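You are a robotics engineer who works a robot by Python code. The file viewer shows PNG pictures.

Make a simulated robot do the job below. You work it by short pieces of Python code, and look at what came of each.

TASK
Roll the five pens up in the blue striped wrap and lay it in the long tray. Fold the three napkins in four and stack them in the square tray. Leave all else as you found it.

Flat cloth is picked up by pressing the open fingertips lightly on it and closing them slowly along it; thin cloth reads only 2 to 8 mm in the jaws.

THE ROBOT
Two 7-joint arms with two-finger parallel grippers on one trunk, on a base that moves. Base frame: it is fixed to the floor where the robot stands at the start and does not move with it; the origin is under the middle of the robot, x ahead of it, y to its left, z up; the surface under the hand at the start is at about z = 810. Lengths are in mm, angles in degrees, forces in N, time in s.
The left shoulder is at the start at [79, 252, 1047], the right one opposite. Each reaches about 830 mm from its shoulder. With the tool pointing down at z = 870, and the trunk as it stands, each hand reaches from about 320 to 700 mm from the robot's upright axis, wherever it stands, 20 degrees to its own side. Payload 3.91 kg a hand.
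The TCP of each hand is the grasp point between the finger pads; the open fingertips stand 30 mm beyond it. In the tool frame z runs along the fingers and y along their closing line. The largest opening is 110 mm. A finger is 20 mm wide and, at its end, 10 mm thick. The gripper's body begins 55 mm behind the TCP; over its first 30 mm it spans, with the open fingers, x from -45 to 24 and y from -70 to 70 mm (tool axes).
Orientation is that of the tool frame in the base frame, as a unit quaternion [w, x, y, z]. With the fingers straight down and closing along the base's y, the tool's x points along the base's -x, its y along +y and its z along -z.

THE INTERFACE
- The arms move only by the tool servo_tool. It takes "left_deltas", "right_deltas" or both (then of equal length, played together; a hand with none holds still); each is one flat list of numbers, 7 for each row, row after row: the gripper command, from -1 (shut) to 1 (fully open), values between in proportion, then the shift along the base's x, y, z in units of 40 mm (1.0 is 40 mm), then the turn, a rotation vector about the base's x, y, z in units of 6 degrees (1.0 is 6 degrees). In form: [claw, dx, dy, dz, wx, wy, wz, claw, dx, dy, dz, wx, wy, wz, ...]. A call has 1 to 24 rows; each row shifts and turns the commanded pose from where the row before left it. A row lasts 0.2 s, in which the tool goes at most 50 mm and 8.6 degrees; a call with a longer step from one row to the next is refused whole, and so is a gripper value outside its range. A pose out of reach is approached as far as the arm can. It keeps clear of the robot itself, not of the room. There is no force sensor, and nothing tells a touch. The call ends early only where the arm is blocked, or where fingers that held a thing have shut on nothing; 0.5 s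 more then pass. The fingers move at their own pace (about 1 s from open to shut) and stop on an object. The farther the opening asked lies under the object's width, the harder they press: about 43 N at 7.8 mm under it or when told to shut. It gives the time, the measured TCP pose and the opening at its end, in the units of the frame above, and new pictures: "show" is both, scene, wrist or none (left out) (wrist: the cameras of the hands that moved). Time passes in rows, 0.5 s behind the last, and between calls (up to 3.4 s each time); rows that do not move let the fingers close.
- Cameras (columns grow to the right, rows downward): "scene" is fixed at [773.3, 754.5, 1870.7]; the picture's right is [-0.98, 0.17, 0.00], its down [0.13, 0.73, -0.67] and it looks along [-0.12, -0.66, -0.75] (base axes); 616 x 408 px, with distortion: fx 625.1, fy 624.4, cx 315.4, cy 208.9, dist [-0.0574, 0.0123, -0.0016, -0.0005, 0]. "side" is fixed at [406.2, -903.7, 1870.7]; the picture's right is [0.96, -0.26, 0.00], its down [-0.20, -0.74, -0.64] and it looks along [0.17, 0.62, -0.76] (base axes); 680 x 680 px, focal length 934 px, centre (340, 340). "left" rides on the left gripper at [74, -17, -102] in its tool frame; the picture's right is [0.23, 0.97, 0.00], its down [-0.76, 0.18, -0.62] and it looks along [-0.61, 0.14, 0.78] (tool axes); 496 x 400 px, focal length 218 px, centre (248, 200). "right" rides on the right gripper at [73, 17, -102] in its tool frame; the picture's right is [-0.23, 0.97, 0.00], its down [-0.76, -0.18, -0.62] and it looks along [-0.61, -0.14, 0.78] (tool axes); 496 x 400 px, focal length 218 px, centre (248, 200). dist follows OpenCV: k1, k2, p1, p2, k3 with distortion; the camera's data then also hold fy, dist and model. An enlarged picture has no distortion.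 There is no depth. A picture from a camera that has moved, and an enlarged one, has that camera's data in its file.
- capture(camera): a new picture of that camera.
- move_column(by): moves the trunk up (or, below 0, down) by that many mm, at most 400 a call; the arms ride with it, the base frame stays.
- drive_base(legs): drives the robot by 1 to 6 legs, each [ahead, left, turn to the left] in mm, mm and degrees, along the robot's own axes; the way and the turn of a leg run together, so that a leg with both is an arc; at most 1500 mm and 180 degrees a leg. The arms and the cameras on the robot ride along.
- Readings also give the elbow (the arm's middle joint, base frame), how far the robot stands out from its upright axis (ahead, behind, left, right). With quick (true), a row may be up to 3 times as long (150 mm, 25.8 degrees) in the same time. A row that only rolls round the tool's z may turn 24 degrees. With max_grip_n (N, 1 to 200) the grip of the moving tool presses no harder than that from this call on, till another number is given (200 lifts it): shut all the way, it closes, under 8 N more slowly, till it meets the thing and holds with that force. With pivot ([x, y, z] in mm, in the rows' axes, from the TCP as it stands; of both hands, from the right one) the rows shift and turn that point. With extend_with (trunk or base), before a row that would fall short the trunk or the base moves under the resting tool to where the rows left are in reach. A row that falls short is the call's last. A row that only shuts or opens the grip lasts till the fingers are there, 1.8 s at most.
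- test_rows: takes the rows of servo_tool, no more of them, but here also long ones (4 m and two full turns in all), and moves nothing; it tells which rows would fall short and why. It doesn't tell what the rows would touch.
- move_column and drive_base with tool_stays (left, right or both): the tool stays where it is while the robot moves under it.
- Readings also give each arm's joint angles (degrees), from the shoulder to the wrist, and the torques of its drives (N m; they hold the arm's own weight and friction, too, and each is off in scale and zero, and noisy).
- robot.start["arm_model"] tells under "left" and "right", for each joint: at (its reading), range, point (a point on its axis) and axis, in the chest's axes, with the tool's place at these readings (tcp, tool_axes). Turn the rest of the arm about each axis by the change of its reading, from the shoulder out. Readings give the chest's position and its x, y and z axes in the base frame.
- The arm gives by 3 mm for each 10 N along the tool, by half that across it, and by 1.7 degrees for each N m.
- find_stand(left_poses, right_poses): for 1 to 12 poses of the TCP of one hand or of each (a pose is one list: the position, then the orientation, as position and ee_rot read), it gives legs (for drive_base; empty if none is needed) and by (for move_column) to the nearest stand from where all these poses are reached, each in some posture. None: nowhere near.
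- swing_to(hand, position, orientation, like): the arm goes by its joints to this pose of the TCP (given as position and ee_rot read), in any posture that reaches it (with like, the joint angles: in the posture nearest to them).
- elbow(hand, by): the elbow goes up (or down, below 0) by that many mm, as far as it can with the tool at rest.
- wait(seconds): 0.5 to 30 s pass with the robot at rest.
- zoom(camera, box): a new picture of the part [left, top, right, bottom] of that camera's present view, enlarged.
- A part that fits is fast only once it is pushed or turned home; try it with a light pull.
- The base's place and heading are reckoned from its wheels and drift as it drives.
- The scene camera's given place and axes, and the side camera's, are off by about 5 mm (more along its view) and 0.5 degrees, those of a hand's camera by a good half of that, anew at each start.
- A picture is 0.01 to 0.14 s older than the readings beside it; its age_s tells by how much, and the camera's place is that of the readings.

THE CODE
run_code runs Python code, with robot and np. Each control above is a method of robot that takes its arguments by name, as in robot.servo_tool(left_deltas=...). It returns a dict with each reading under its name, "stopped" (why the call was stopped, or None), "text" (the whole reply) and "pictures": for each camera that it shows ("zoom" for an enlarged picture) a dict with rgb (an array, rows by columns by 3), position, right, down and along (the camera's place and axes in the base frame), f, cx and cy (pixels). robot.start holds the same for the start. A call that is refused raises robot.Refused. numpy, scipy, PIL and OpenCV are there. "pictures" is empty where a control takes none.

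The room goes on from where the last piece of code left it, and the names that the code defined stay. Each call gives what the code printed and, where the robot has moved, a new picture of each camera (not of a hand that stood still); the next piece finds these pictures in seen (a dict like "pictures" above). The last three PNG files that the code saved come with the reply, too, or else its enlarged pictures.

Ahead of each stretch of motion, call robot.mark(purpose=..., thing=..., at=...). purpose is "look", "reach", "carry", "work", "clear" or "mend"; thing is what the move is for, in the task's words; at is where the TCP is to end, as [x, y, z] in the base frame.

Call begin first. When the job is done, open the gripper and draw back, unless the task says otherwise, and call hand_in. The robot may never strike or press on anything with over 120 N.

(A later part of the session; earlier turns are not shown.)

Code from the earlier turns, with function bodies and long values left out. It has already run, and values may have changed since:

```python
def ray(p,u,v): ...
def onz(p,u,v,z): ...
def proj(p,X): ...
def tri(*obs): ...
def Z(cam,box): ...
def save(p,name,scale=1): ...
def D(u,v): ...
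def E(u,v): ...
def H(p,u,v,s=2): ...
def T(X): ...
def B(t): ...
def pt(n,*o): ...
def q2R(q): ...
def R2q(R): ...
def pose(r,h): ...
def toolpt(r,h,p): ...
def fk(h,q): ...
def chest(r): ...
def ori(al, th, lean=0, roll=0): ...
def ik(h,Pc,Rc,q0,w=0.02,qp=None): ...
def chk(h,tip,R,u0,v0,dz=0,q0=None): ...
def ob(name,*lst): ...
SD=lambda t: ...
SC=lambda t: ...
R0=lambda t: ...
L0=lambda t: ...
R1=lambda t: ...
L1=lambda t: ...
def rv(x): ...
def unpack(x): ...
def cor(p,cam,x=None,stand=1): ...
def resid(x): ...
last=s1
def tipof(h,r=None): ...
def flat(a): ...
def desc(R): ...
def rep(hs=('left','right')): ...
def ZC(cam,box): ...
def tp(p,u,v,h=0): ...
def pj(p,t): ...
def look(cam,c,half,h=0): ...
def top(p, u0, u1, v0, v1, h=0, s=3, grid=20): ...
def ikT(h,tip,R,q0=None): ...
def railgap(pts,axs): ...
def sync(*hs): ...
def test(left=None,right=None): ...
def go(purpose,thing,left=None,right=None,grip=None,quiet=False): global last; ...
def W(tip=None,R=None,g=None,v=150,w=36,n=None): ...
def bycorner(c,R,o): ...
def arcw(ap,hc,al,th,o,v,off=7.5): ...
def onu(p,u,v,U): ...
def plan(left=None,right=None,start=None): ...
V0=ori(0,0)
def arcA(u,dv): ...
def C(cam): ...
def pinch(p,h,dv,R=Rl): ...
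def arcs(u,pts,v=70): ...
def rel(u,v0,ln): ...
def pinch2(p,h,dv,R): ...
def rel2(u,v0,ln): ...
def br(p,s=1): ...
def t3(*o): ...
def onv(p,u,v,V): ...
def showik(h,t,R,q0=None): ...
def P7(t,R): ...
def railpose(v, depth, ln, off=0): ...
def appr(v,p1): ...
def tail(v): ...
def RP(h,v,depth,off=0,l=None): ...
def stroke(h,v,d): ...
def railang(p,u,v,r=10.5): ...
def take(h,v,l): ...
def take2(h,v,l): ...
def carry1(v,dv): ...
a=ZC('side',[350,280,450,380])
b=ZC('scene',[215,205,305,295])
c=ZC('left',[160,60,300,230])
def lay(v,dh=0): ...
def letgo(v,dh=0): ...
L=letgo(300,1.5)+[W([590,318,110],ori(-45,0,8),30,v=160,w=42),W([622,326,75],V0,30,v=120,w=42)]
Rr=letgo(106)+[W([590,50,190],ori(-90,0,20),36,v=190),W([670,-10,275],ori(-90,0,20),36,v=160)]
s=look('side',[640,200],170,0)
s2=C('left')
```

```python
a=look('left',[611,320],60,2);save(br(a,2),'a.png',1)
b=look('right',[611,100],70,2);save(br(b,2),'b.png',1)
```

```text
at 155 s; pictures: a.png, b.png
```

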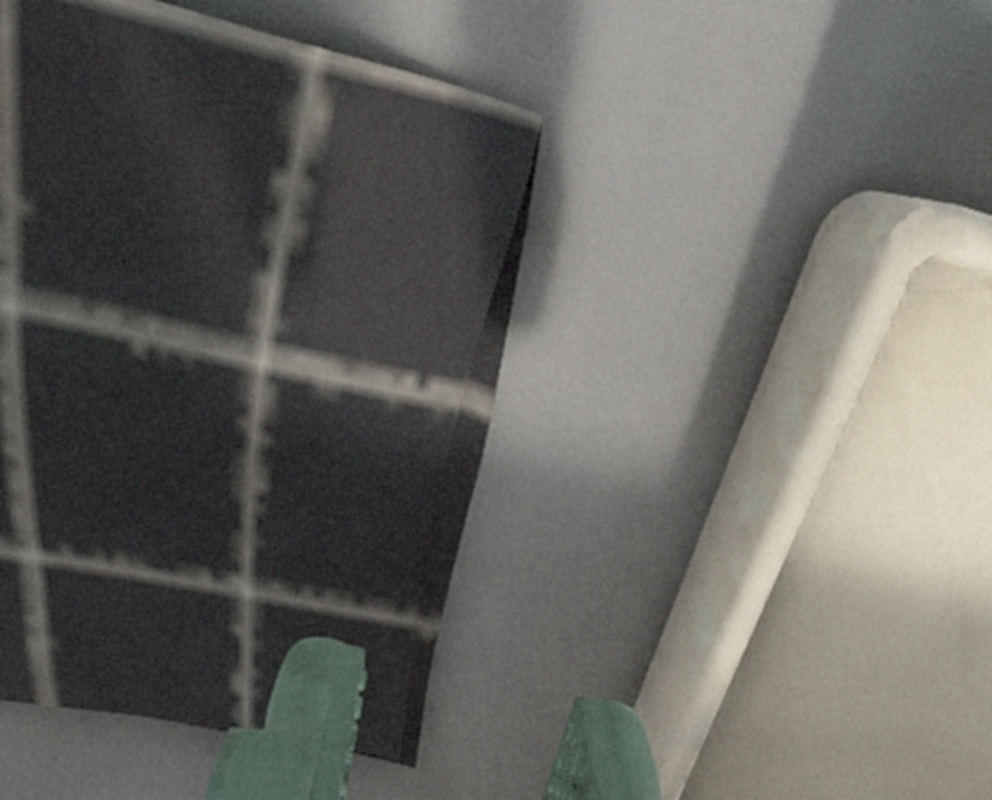

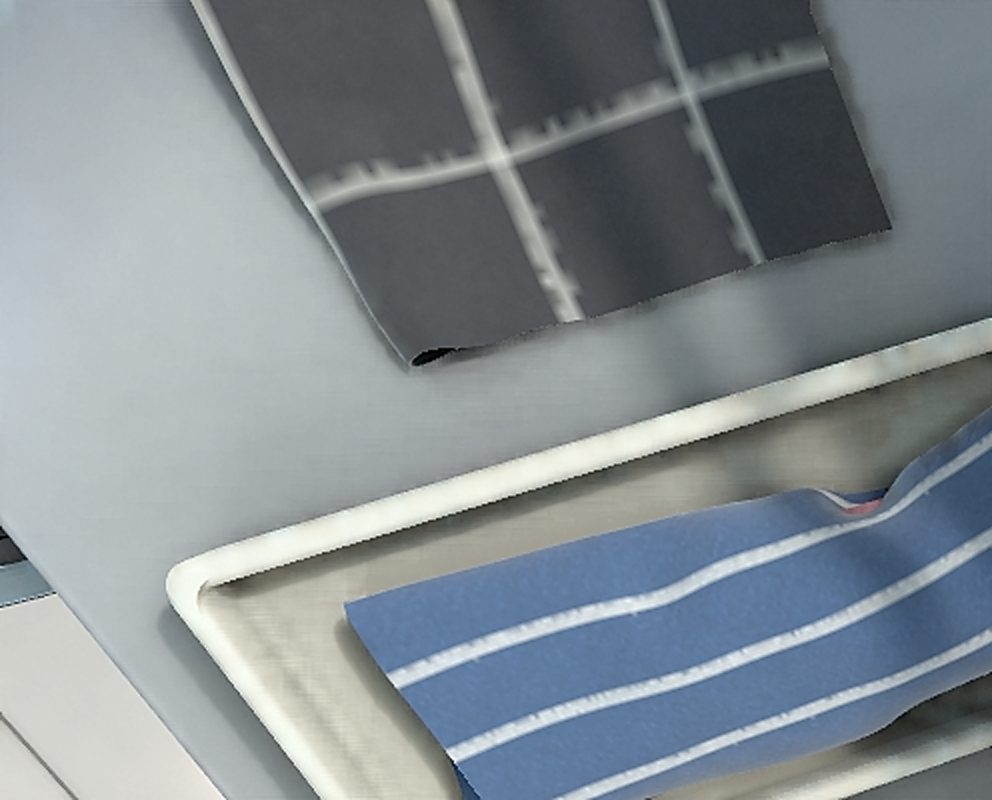

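```python
Rp=ori(0,0,-3.5)
go('reach','grey napkin',left=[W([611,312.5,14],Rp,30,v=110),W([611,312.5,1.0],Rp,v=25),W(n=0.5)],grip=25)
a=ZC('left',[170,80,330,210]);save(br(a,2),'a.png',1)
```

```text
t 156.4 6 rows
left tip [610.6 312.1   5.4] z [0.0, -0.06, -1.0] y [0.0, 1.0, -0.06] open 29.9 q [119.2, 33.6, -88.1, 111.6, 87.4, -87.7, 77.8] elbow [ 518.  619. 1027.] tau [12.24, -0.06, 5.1, -0.9, -0.65, 0.54, -0.13]
left measured-commanded [-0.4 -0.4  4.4] [ 0.2 -0.3 -0. ]
at 156 s; pictures: scene, left, side, a.png
```

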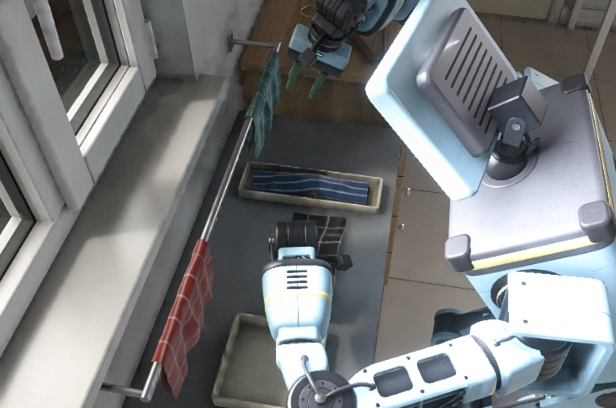

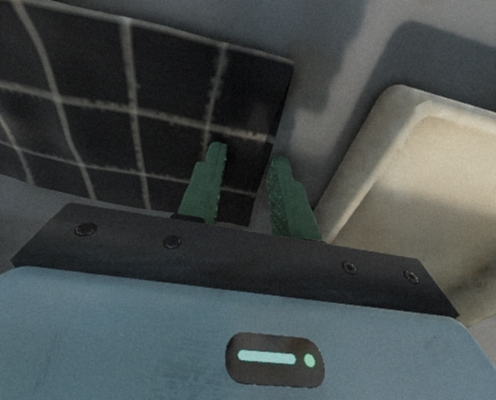

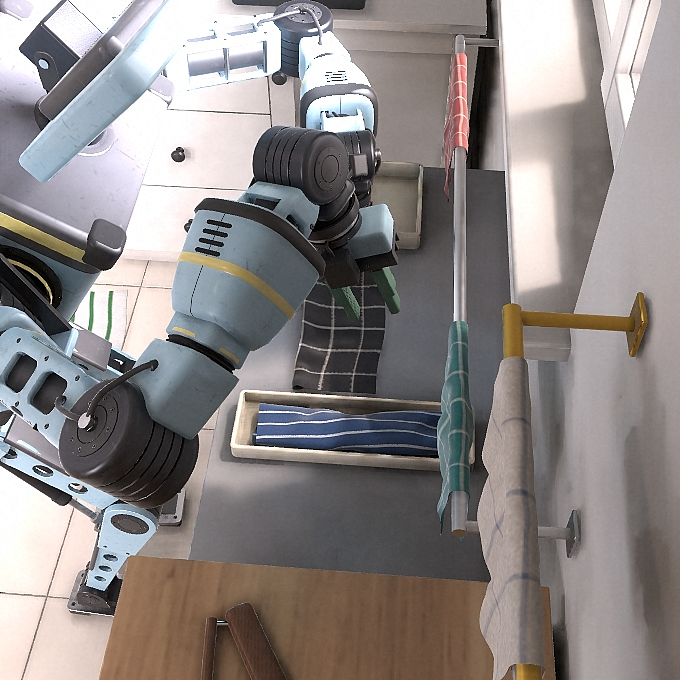

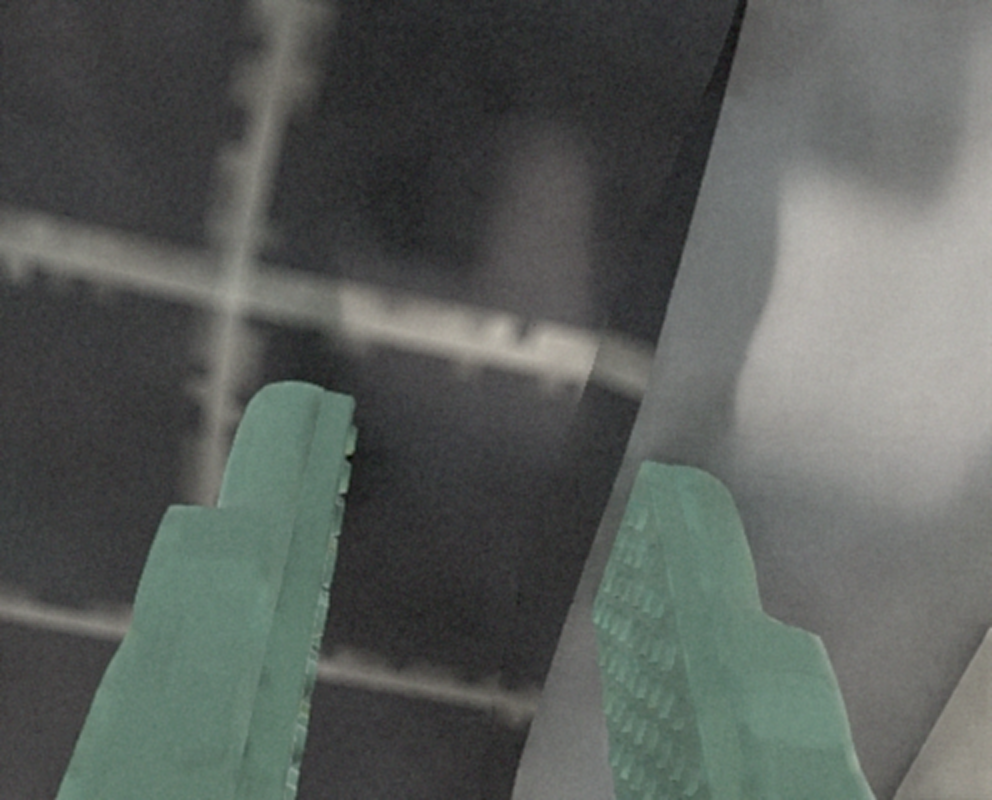

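```python
def scoop(u,vi,h): return [W([u,vi+13.3,h],ori(0,0,-6),26.6,n=1.5,v=30),W([u,vi+7.5,h],ori(0,0,-9.5),15,n=3.5,v=30),W([u,vi+1.5,h],ori(0,0,-10),0,n=4,v=30),W(n=1)]
go('reach','grey napkin',left=scoop(611,297.5,1.0),grip=25)
a=ZC('left',[170,80,330,210]);save(br(a,2),'a.png',1)
```

```text
t 158.7 10 rows
left tip [611.5 302.4   6. ] z [0.0, -0.16, -0.99] y [0.0, 0.99, -0.16] open 0.3 q [117.0, 35.5, -85.8, 112.2, 87.8, -83.4, 76.1] elbow [ 510.  629. 1018.] tau [9.94, -3.53, 5.29, 0.85, 0.17, 1.79, -0.03]
left measured-commanded [0.5 3.4 5. ] [ 0.6 -0.1 -0.1]
at 159 s; pictures: scene, left, side, a.png
```

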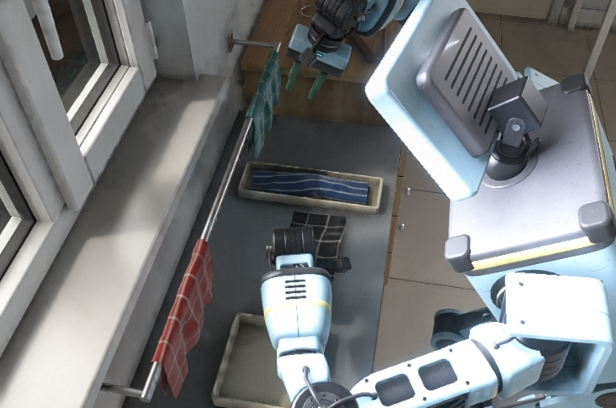

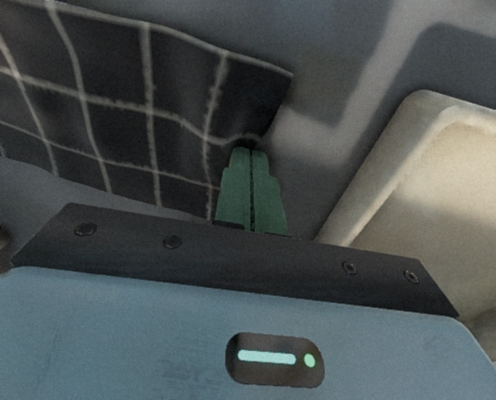

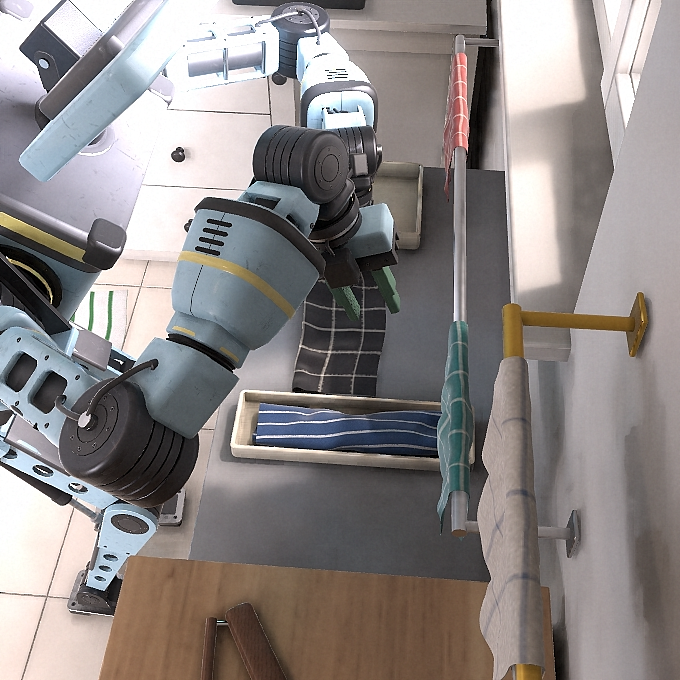

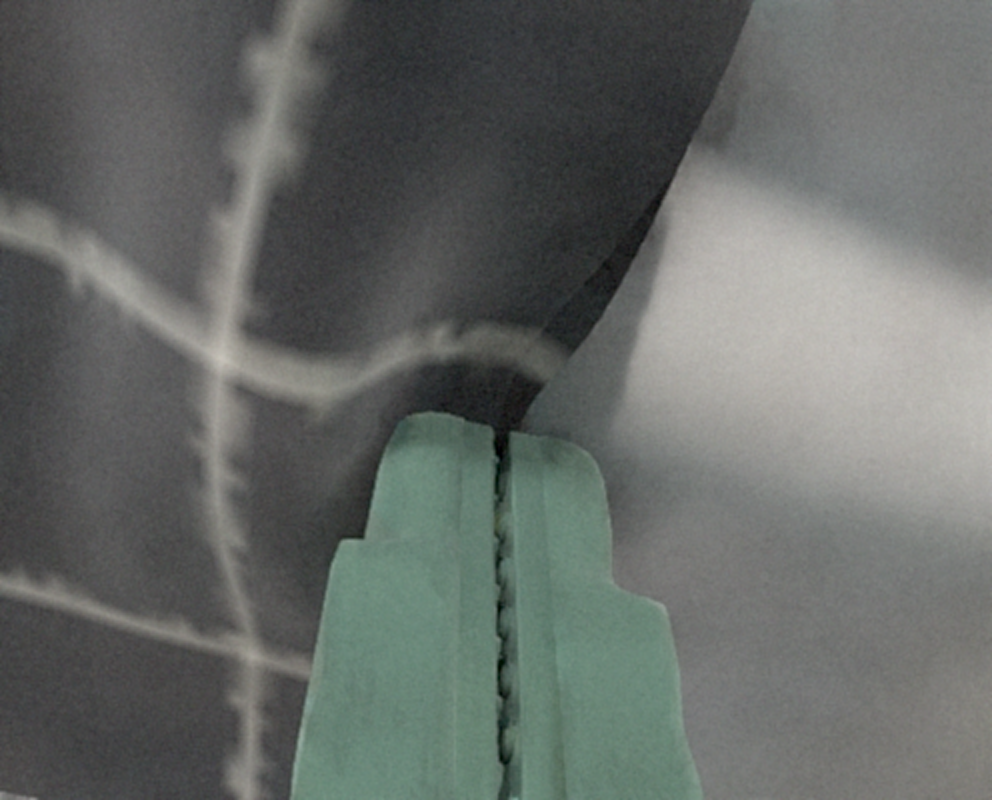

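```python
import linecache
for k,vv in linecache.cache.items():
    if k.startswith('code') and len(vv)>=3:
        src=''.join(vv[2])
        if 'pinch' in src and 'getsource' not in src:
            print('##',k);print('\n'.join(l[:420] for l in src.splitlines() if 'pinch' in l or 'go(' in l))
s2=C('left');save(br(dict(rgb=top(s2,520,700,200,380,2,4))),'b.png',1)
```

```text
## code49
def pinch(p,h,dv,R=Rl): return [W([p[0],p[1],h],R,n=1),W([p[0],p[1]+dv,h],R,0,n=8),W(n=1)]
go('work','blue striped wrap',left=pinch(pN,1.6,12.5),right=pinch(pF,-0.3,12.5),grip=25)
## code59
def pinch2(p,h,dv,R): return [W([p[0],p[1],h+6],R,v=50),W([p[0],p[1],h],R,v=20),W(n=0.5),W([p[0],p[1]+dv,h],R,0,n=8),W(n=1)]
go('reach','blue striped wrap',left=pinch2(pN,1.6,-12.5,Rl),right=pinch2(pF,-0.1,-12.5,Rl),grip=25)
at 159 s; pictures: b.png
```

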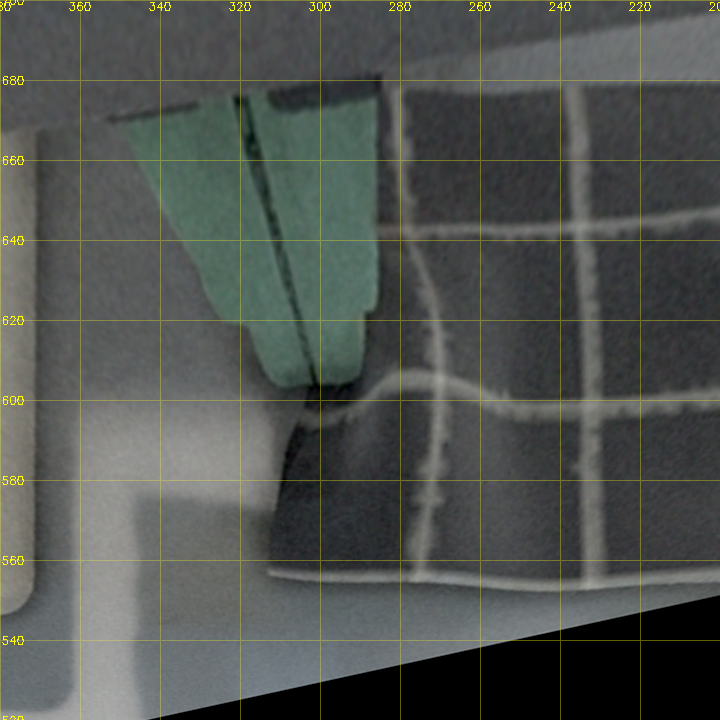

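```python
go('mend','grey napkin',left=[W([611,301,14],ori(0,0,-7),0,v=60),W([611,296,24],V0,32,v=60,n=2)],grip=25)
s2=C('left');save(br(dict(rgb=top(s2,520,700,200,380,2,4))),'b.png',1)
a=ZC('left',[140,50,330,210]);save(br(a,2),'a.png',1)
```

```text
t 159.8 4 rows
left tip [611.4 295.8  23.5] z [0.01, 0.0, -1.0] y [-0.0, 1.0, 0.0] open 32.5 q [122.5, 28.8, -88.5, 109.4, 89.4, -91.2, 80.8] elbow [ 530.  593. 1043.] tau [16.56, -0.29, 7.99, -0.37, -0.11, -0.01, 0.0]
left measured-commanded [ 0.4 -0.2 -0.5] [ 0.1 -0.3  0.2]
at 160 s; pictures: scene, left, side, b.png, a.png
```

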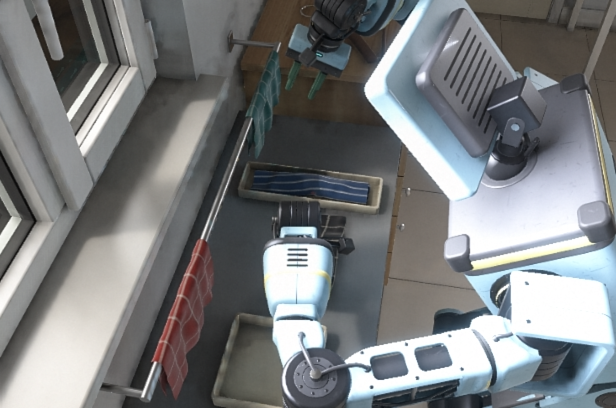

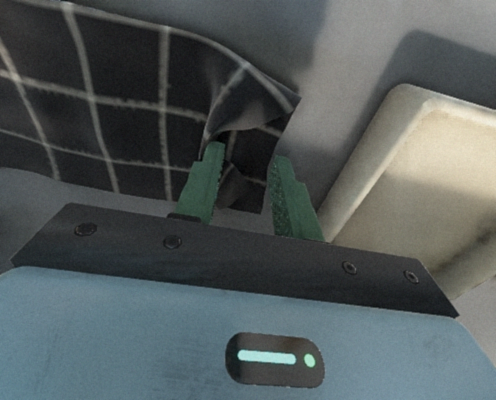

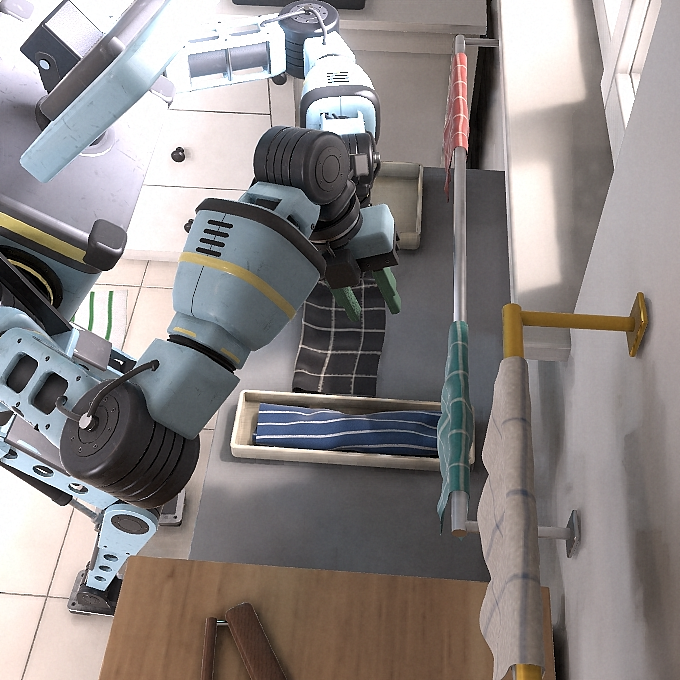

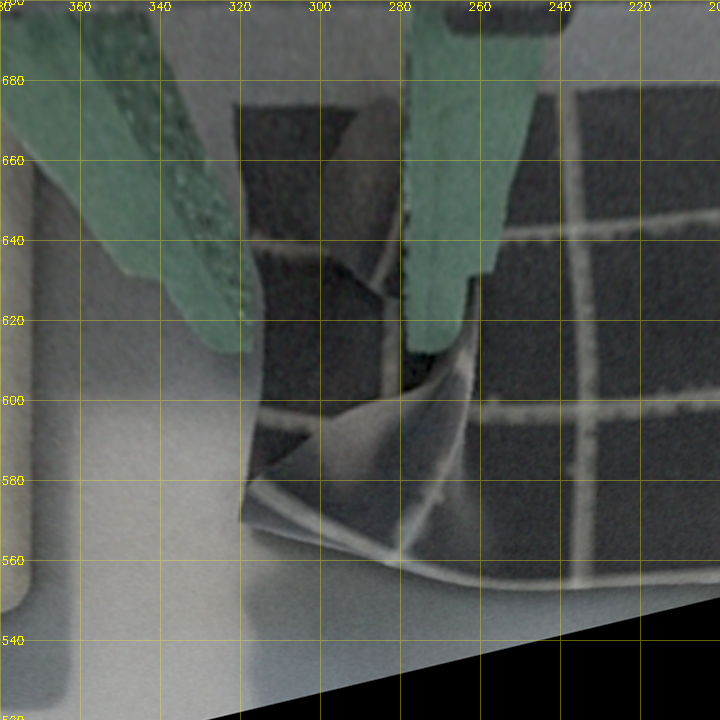

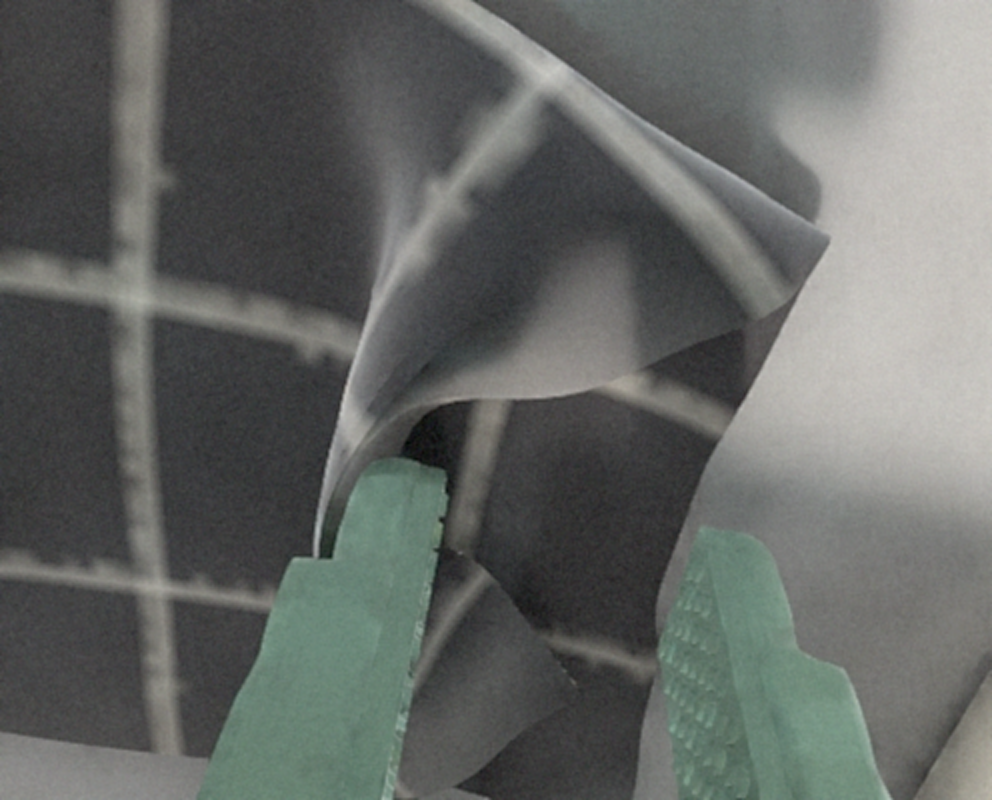

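```python
go('mend','grey napkin',left=[W([611,334,22],V0,32,v=60),W([611,334,45],V0,36,v=70)],grip=25)
s2=C('left');save(br(dict(rgb=top(s2,520,700,200,380,2,4))),'b.png',1)
a=ZC('left',[100,20,300,210]);save(br(a,2),'a.png',1)
```

```text
t 161.5 5 rows
left tip [611.  334.1  44.5] z [0.0, -0.0, -1.0] y [-0.0, 1.0, -0.0] open 36.5 q [123.7, 35.1, -86.2, 112.2, 91.9, -93.5, 77.3] elbow [ 513.  627. 1050.] tau [15.87, 0.43, 8.54, 0.17, -0.07, 0.07, 0.03]
left measured-commanded [ 0.   0.1 -0.5] [-0.2 -0.   0.3]
at 162 s; pictures: scene, left, side, b.png, a.png
```

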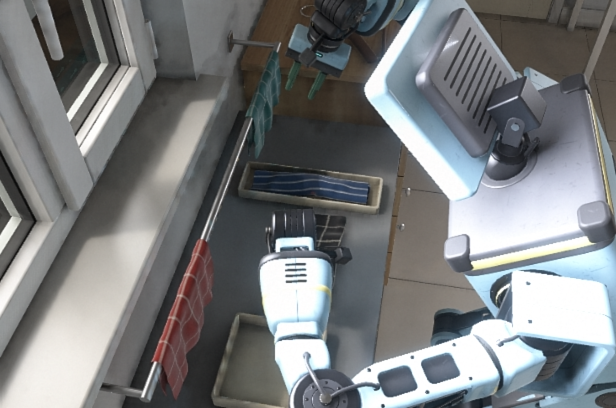

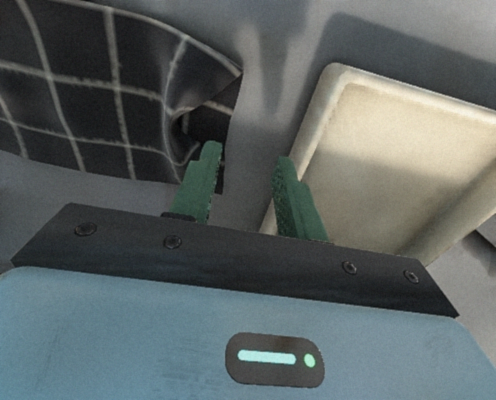

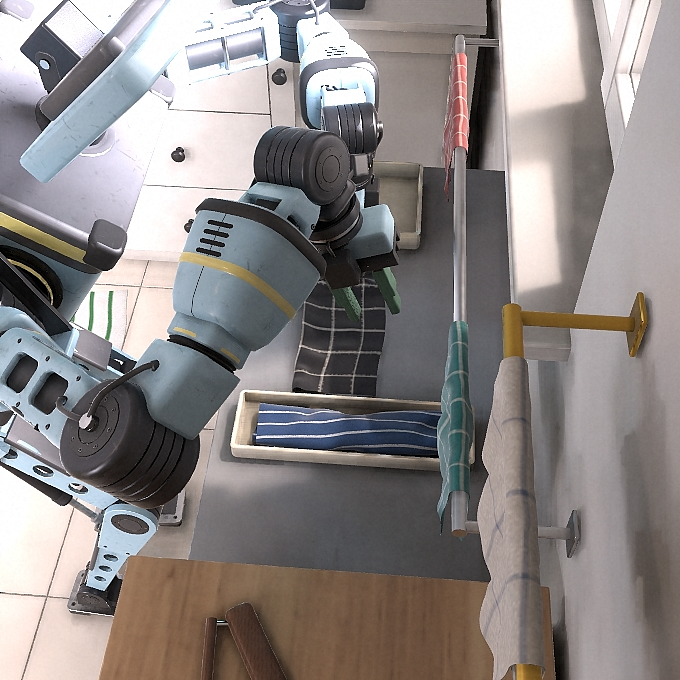

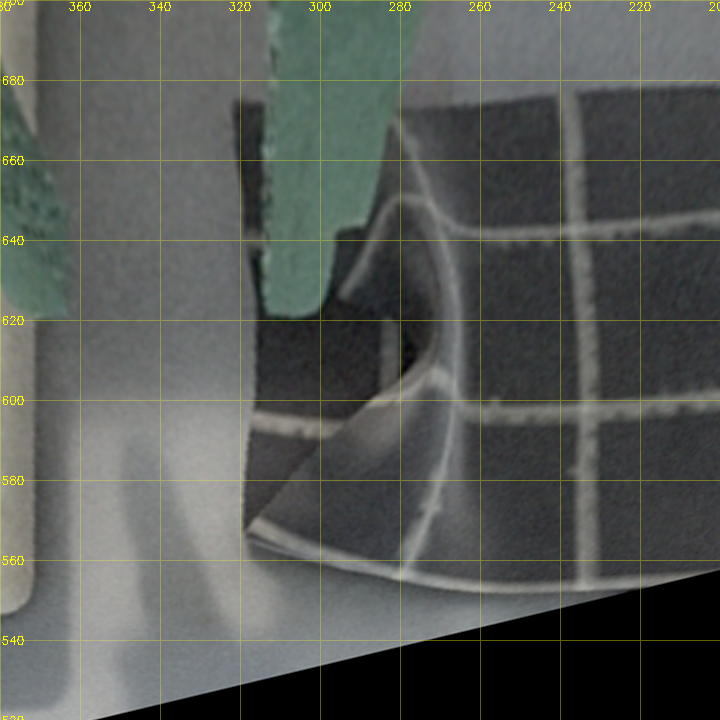

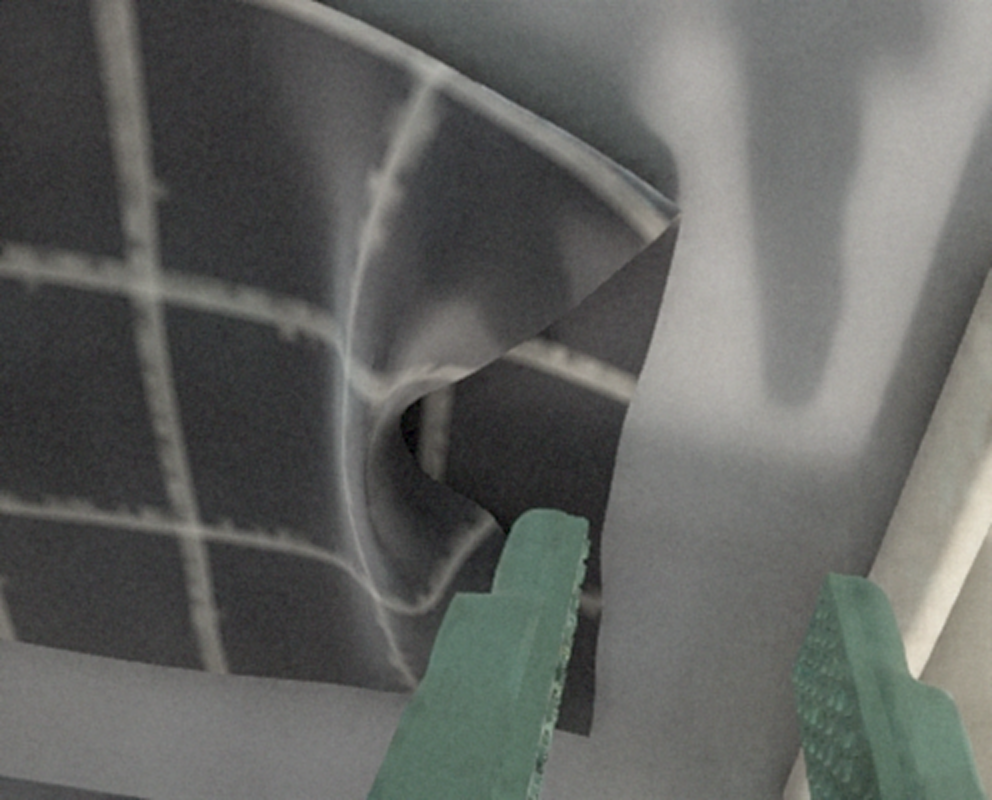

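```python
L=[W([611,260,62],V0,42,v=170),W([611,100,48],ori(0,0,2),42,v=170)]
test(L)
go('mend','grey napkin',left=L,grip=25)
s2=C('left');save(br(dict(rgb=top(s2,520,700,20,200,2,4))),'b.png',1)
a=ZC('left',[130,30,330,220]);save(br(a,2),'a.png',1)
```

```text
7 rows every row is in reach
t 163.4 7 rows
left tip [610.7  99.4  47.2] z [0.01, 0.03, -1.0] y [0.0, 1.0, 0.03] open 41.5 q [124.9, -6.1, -87.8, 78.6, 91.0, -94.1, 84.5] elbow [ 551.  395. 1060.] tau [16.6, 0.58, 8.22, 0.02, -0.21, 0.05, 0.05]
left measured-commanded [-0.3 -0.6 -0.8] [-0.1 -0.3 -0.2]
at 163 s; pictures: scene, left, side, b.png, a.png
```

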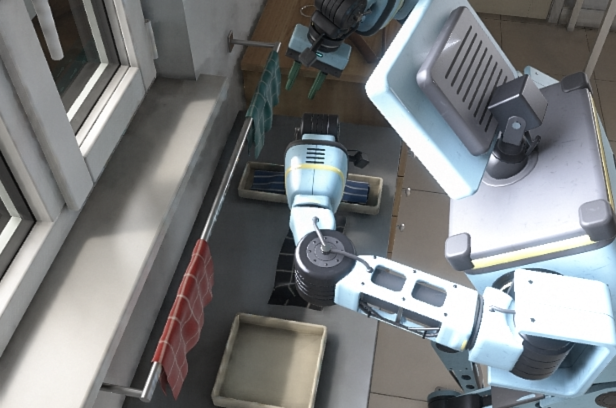

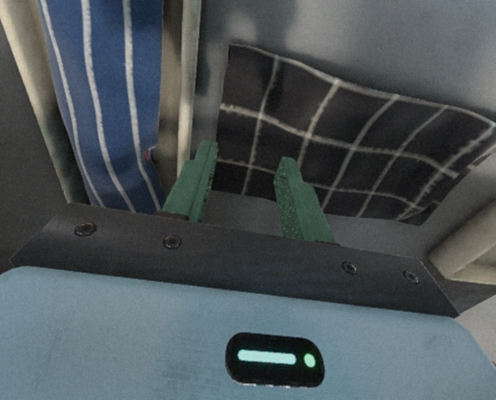

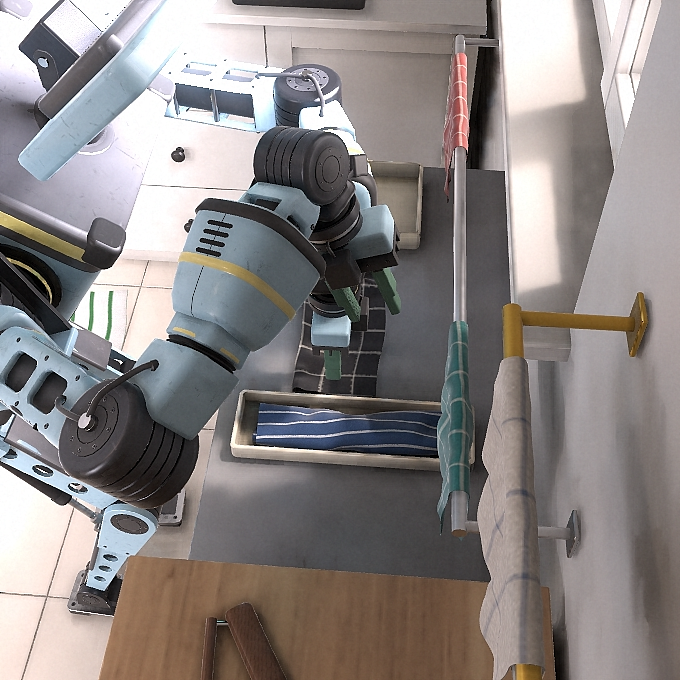

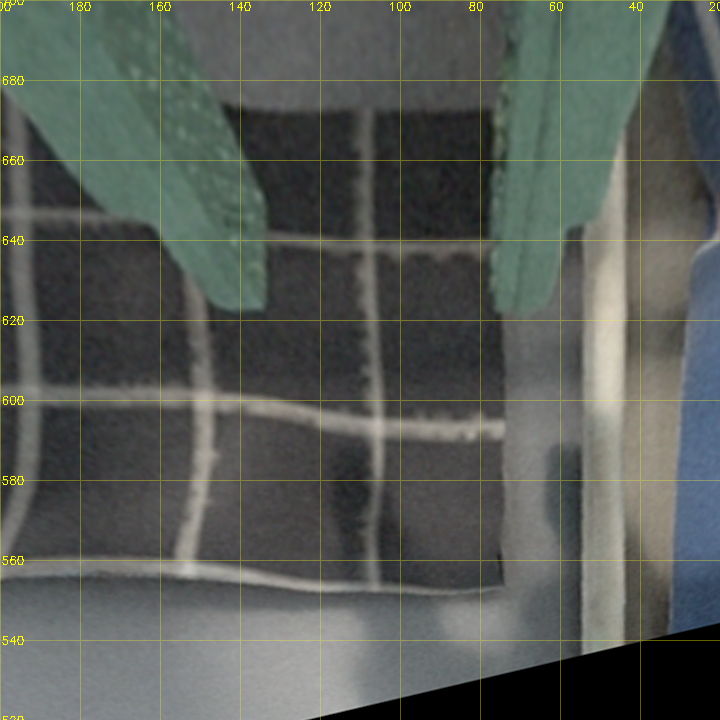

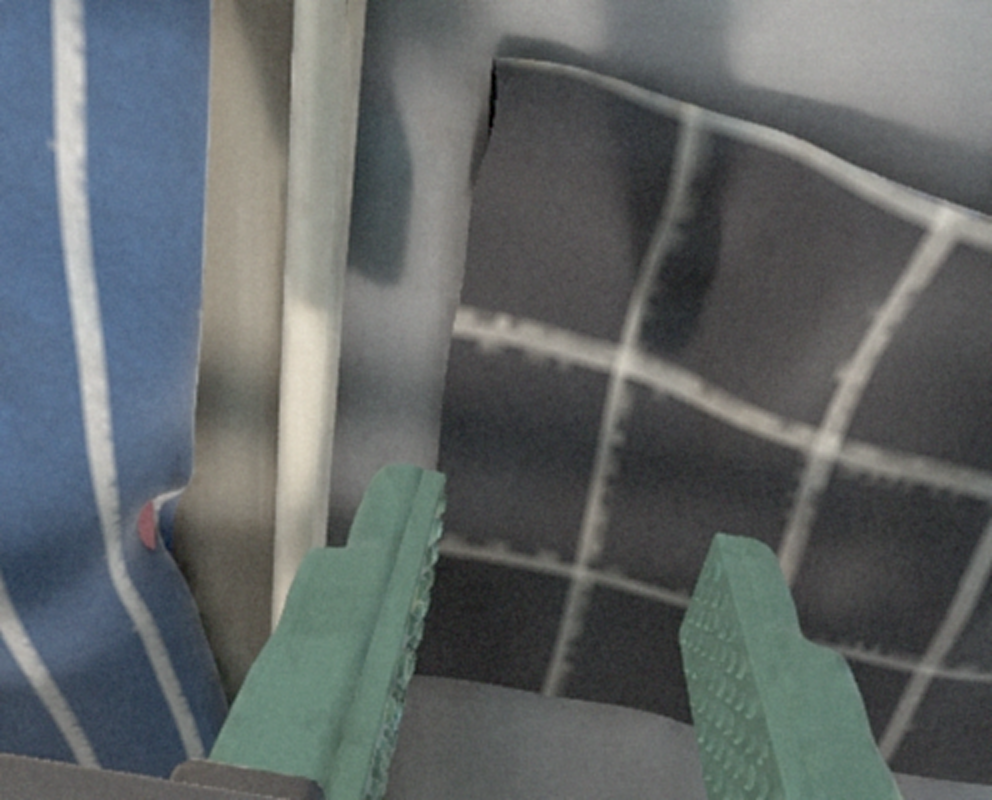

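```python
Rp=ori(0,0,2.2)
go('reach','grey napkin',left=[W([612,94,13],Rp,42,v=90),W([612,94,0.5],Rp,v=25),W(n=0.5)],grip=25)
a=ZC('left',[170,80,330,210]);save(br(a,2),'a.png',1)
```

```text
t 164.5 5 rows
left tip [612.   93.3   4.8] z [0.01, 0.03, -1.0] y [0.0, 1.0, 0.03] open 41.2 q [121.7, -7.3, -91.5, 76.8, 88.5, -90.3, 84.0] elbow [ 550.  389. 1040.] tau [12.22, -0.24, 5.23, 0.02, -0.28, 0.29, -0.04]
left measured-commanded [ 0.  -0.7  4.3] [-0.3 -0.3 -0.2]
at 165 s; pictures: scene, left, side, a.png
```

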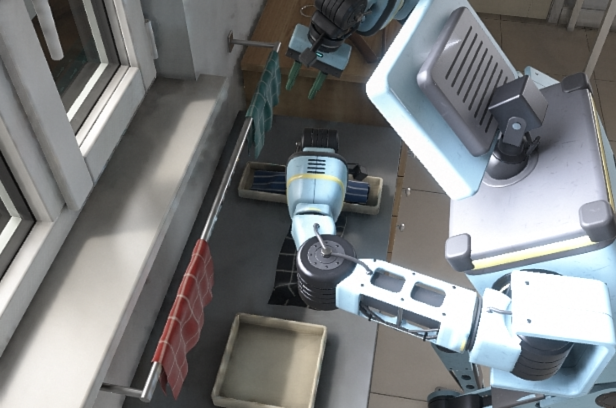

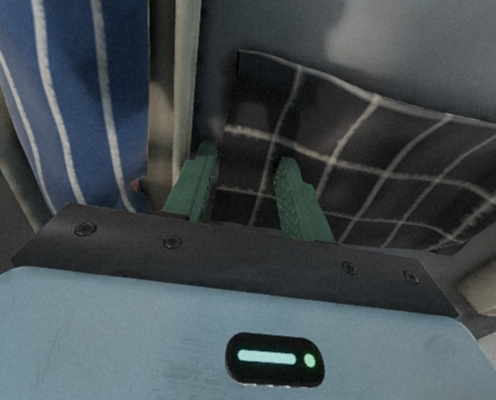

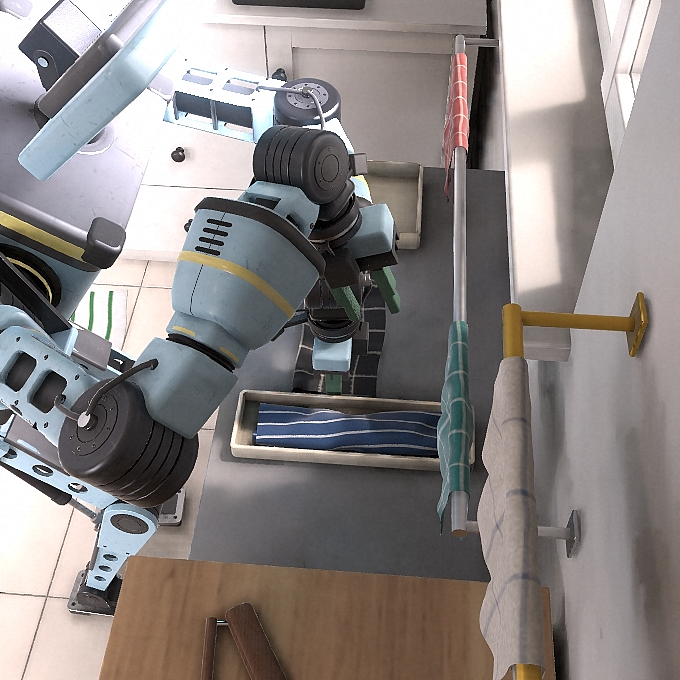

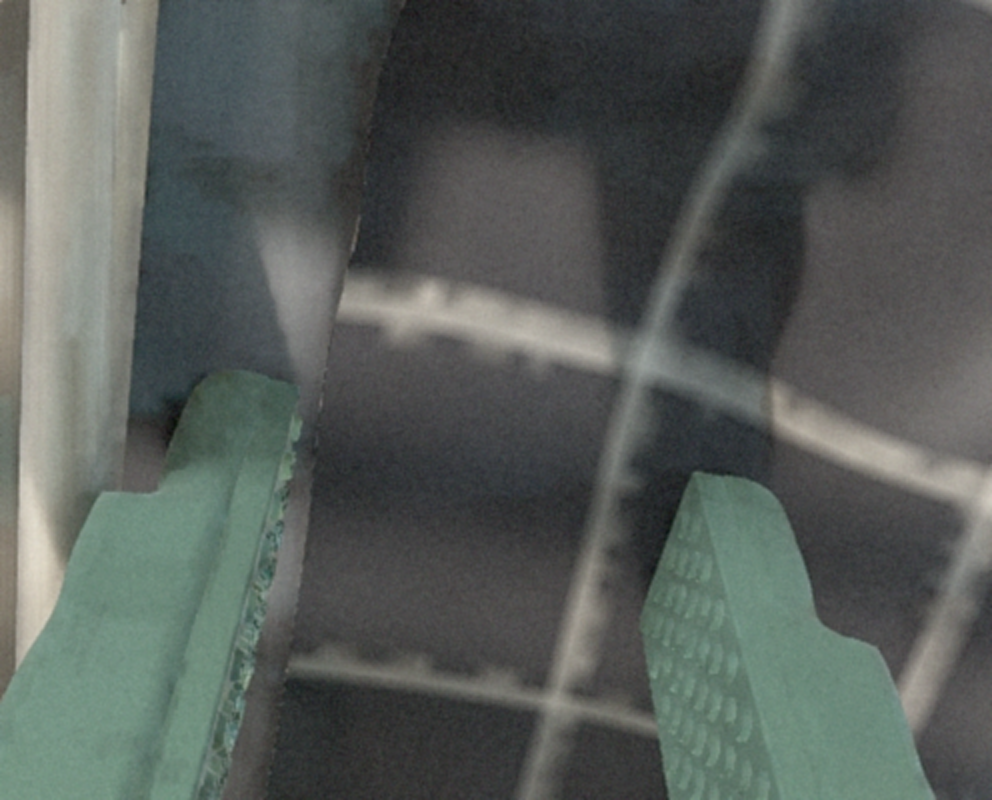

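```python
go('reach','grey napkin',left=[W([612,94,0.5],ori(0,0,0.3),42,n=1)],grip=25)
a=ZC('left',[170,80,330,210]);save(br(a,2),'a.png',1)
```

```text
t 165.0 1 rows
left tip [611.8  93.2   5.1] z [0.0, 0.0, -1.0] y [0.0, 1.0, 0.0] open 41.5 q [121.3, -6.2, -90.9, 78.1, 88.3, -89.2, 84.1] elbow [ 551.  394. 1038.] tau [12.92, -0.97, 4.61, -0.34, -0.01, 0.4, -0.06]
left measured-commanded [-0.2 -0.8  4.6] [-0.  -0.2 -0.2]
at 165 s; pictures: scene, side, a.png
```

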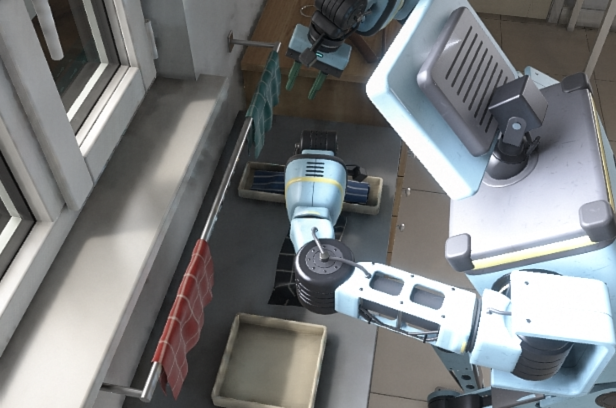

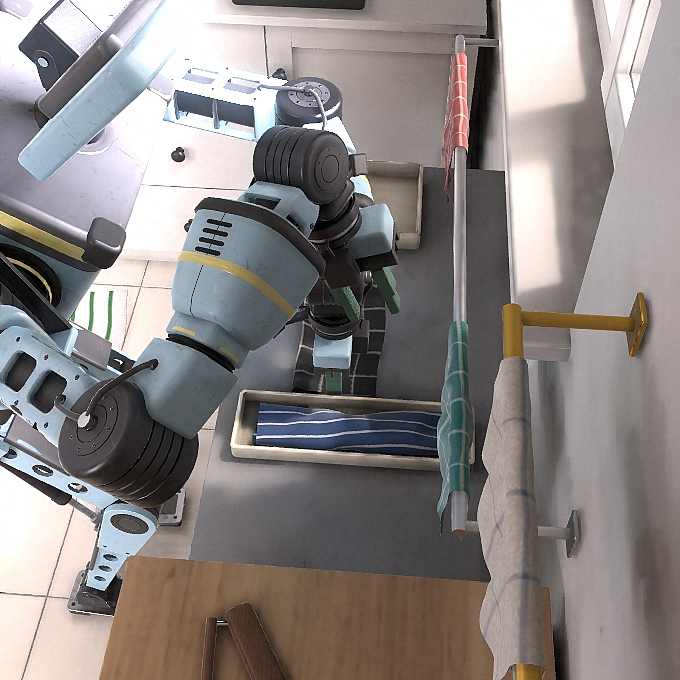

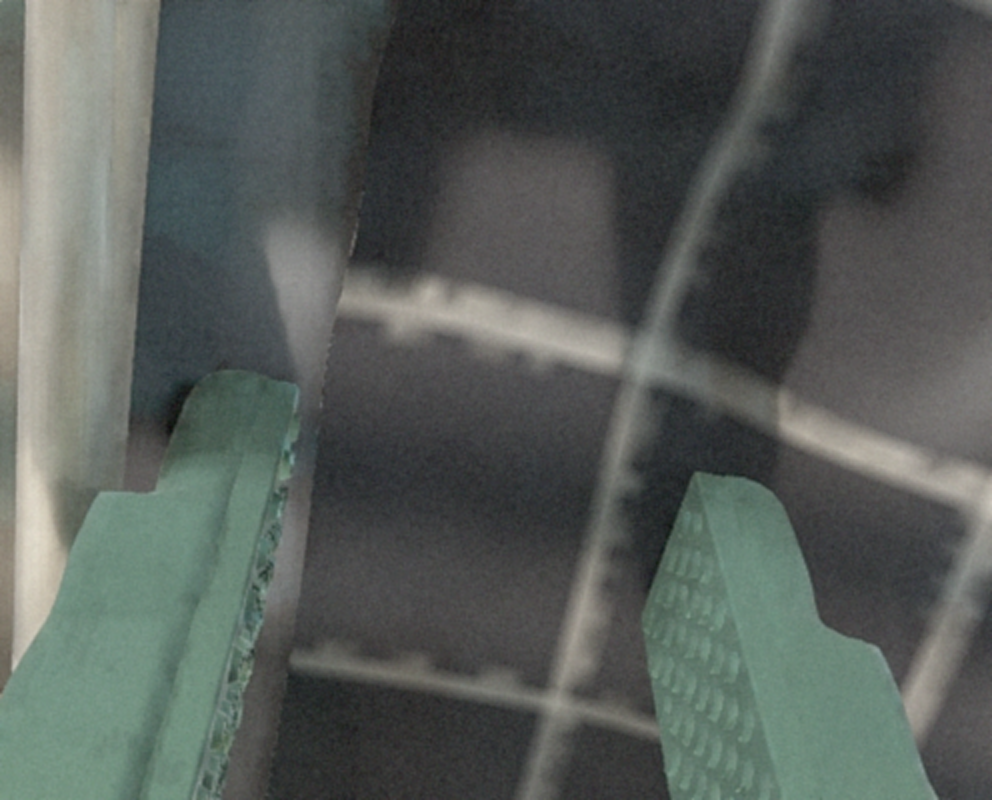

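```python
vi=114.6
go('reach','grey napkin',left=[W([612,vi-19.2,0.5],ori(0,0,1.1),38.4,n=1),W([612,vi-10,0.5],ori(0,0,1.7),20,n=5)],grip=25)
a=ZC('left',[170,70,330,210]);save(br(a,2),'a.png',1)
```

```text
t 166.4 6 rows
left tip [611.5 102.6   5. ] z [0.01, 0.03, -1.0] y [-0.0, 1.0, 0.03] open 19.1 q [121.5, -5.2, -91.1, 79.4, 88.3, -90.2, 84.7] elbow [ 552.  400. 1039.] tau [12.74, 1.07, 4.19, 0.43, 0.04, -0.29, -0.05]
left measured-commanded [-0.5 -2.   4.5] [-0.1 -0.3  0.1]
at 166 s; pictures: scene, left, side, a.png
```

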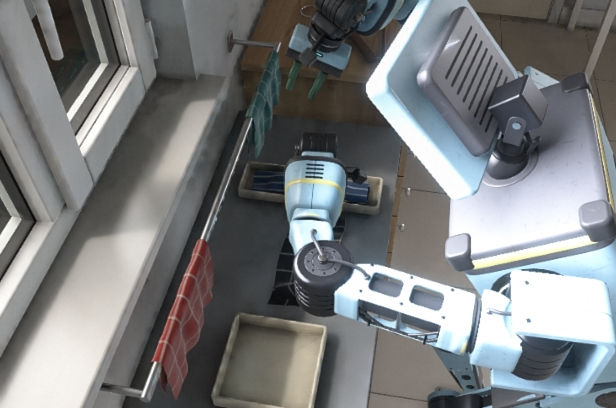

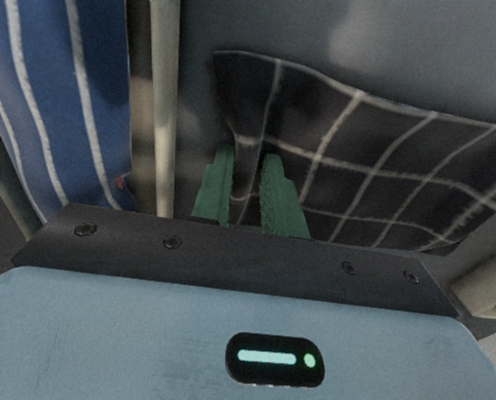

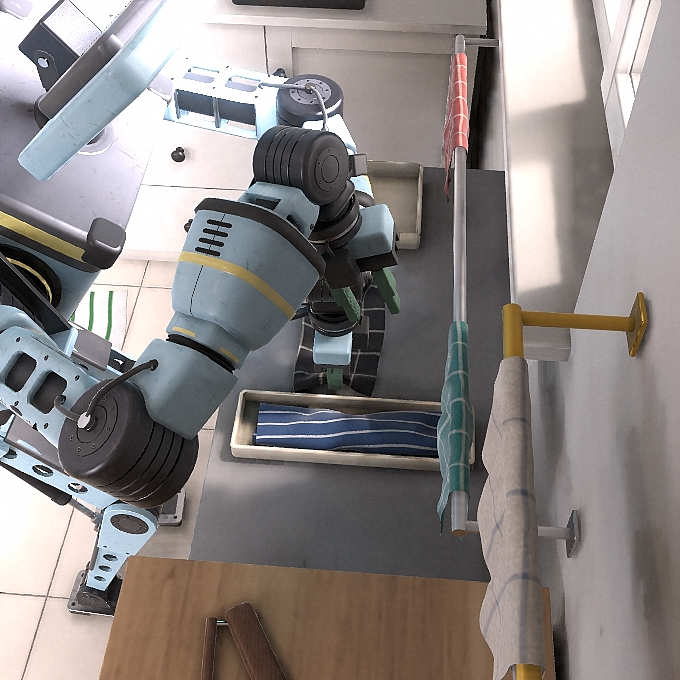

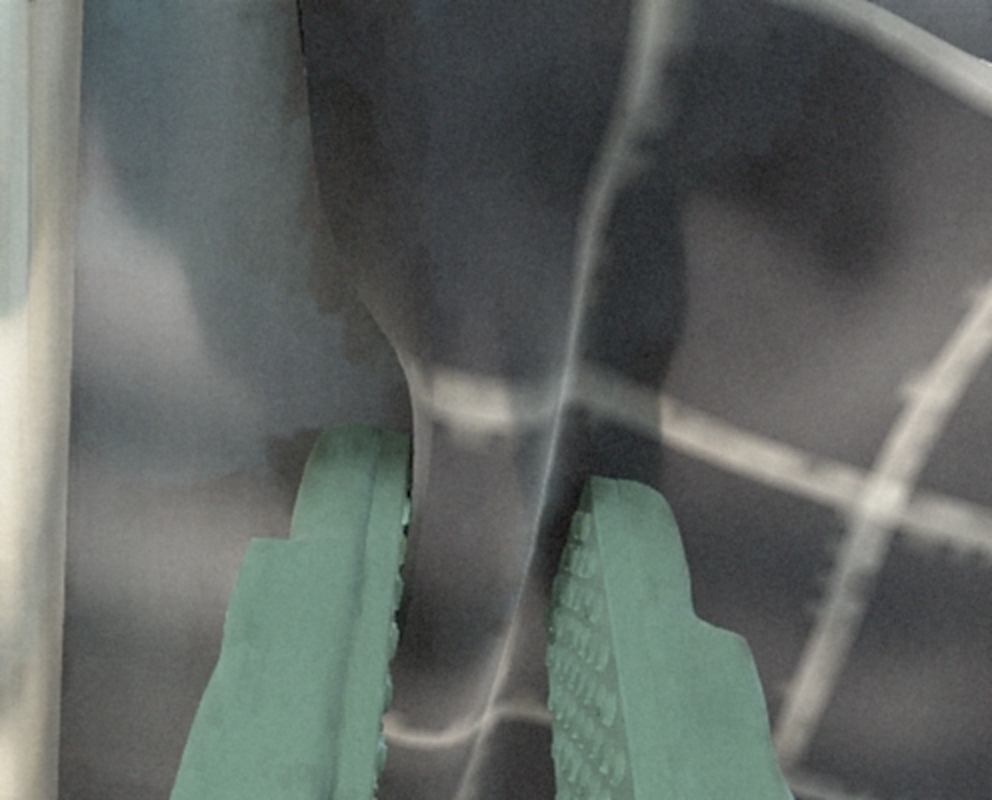

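```python
go('reach','grey napkin',left=[W([612,vi-2,0.5],ori(0,0,1.7),0,n=5),W(n=1)],grip=25)
if last['left_opening']>2:
    go('carry','grey napkin',left=[W([612,122,35],ori(0,0,-3),v=70),W([618,200,120],ori(0,0,-8),v=140)],grip=25)
a=ZC('left',[130,30,330,220]);save(br(a,2),'a.png',1)
s=look('side',[611,200],130,50);save(br(s),'b.png',1)
```

```text
t 168.0 6 rows
left tip [611.7 111.2   4.9] z [0.01, 0.03, -1.0] y [0.0, 1.0, 0.03] open 2.6 q [121.5, -3.6, -91.1, 81.3, 88.1, -90.2, 84.8] elbow [ 554.  409. 1038.] tau [13.4, 0.91, 3.99, -0.71, -0.27, -0.38, -0.09]
left measured-commanded [-0.3 -1.4  4.4] [-0.2 -0.4 -0.1]
t 169.9 7 rows
left tip [617.1 200.5 119.3] z [-0.0, -0.14, -0.99] y [0.0, 0.99, -0.14] open 2.6 q [127.3, 16.5, -78.9, 98.2, 97.0, -93.4, 82.7] elbow [ 550.  526. 1078.] tau [18.27, 0.56, 8.18, -0.89, -0.03, 0.09, -0.02]
left measured-commanded [-0.9  0.5 -0.7] [-0.2  0.  -0.1]
at 170 s; pictures: scene, left, side, a.png, b.png
```

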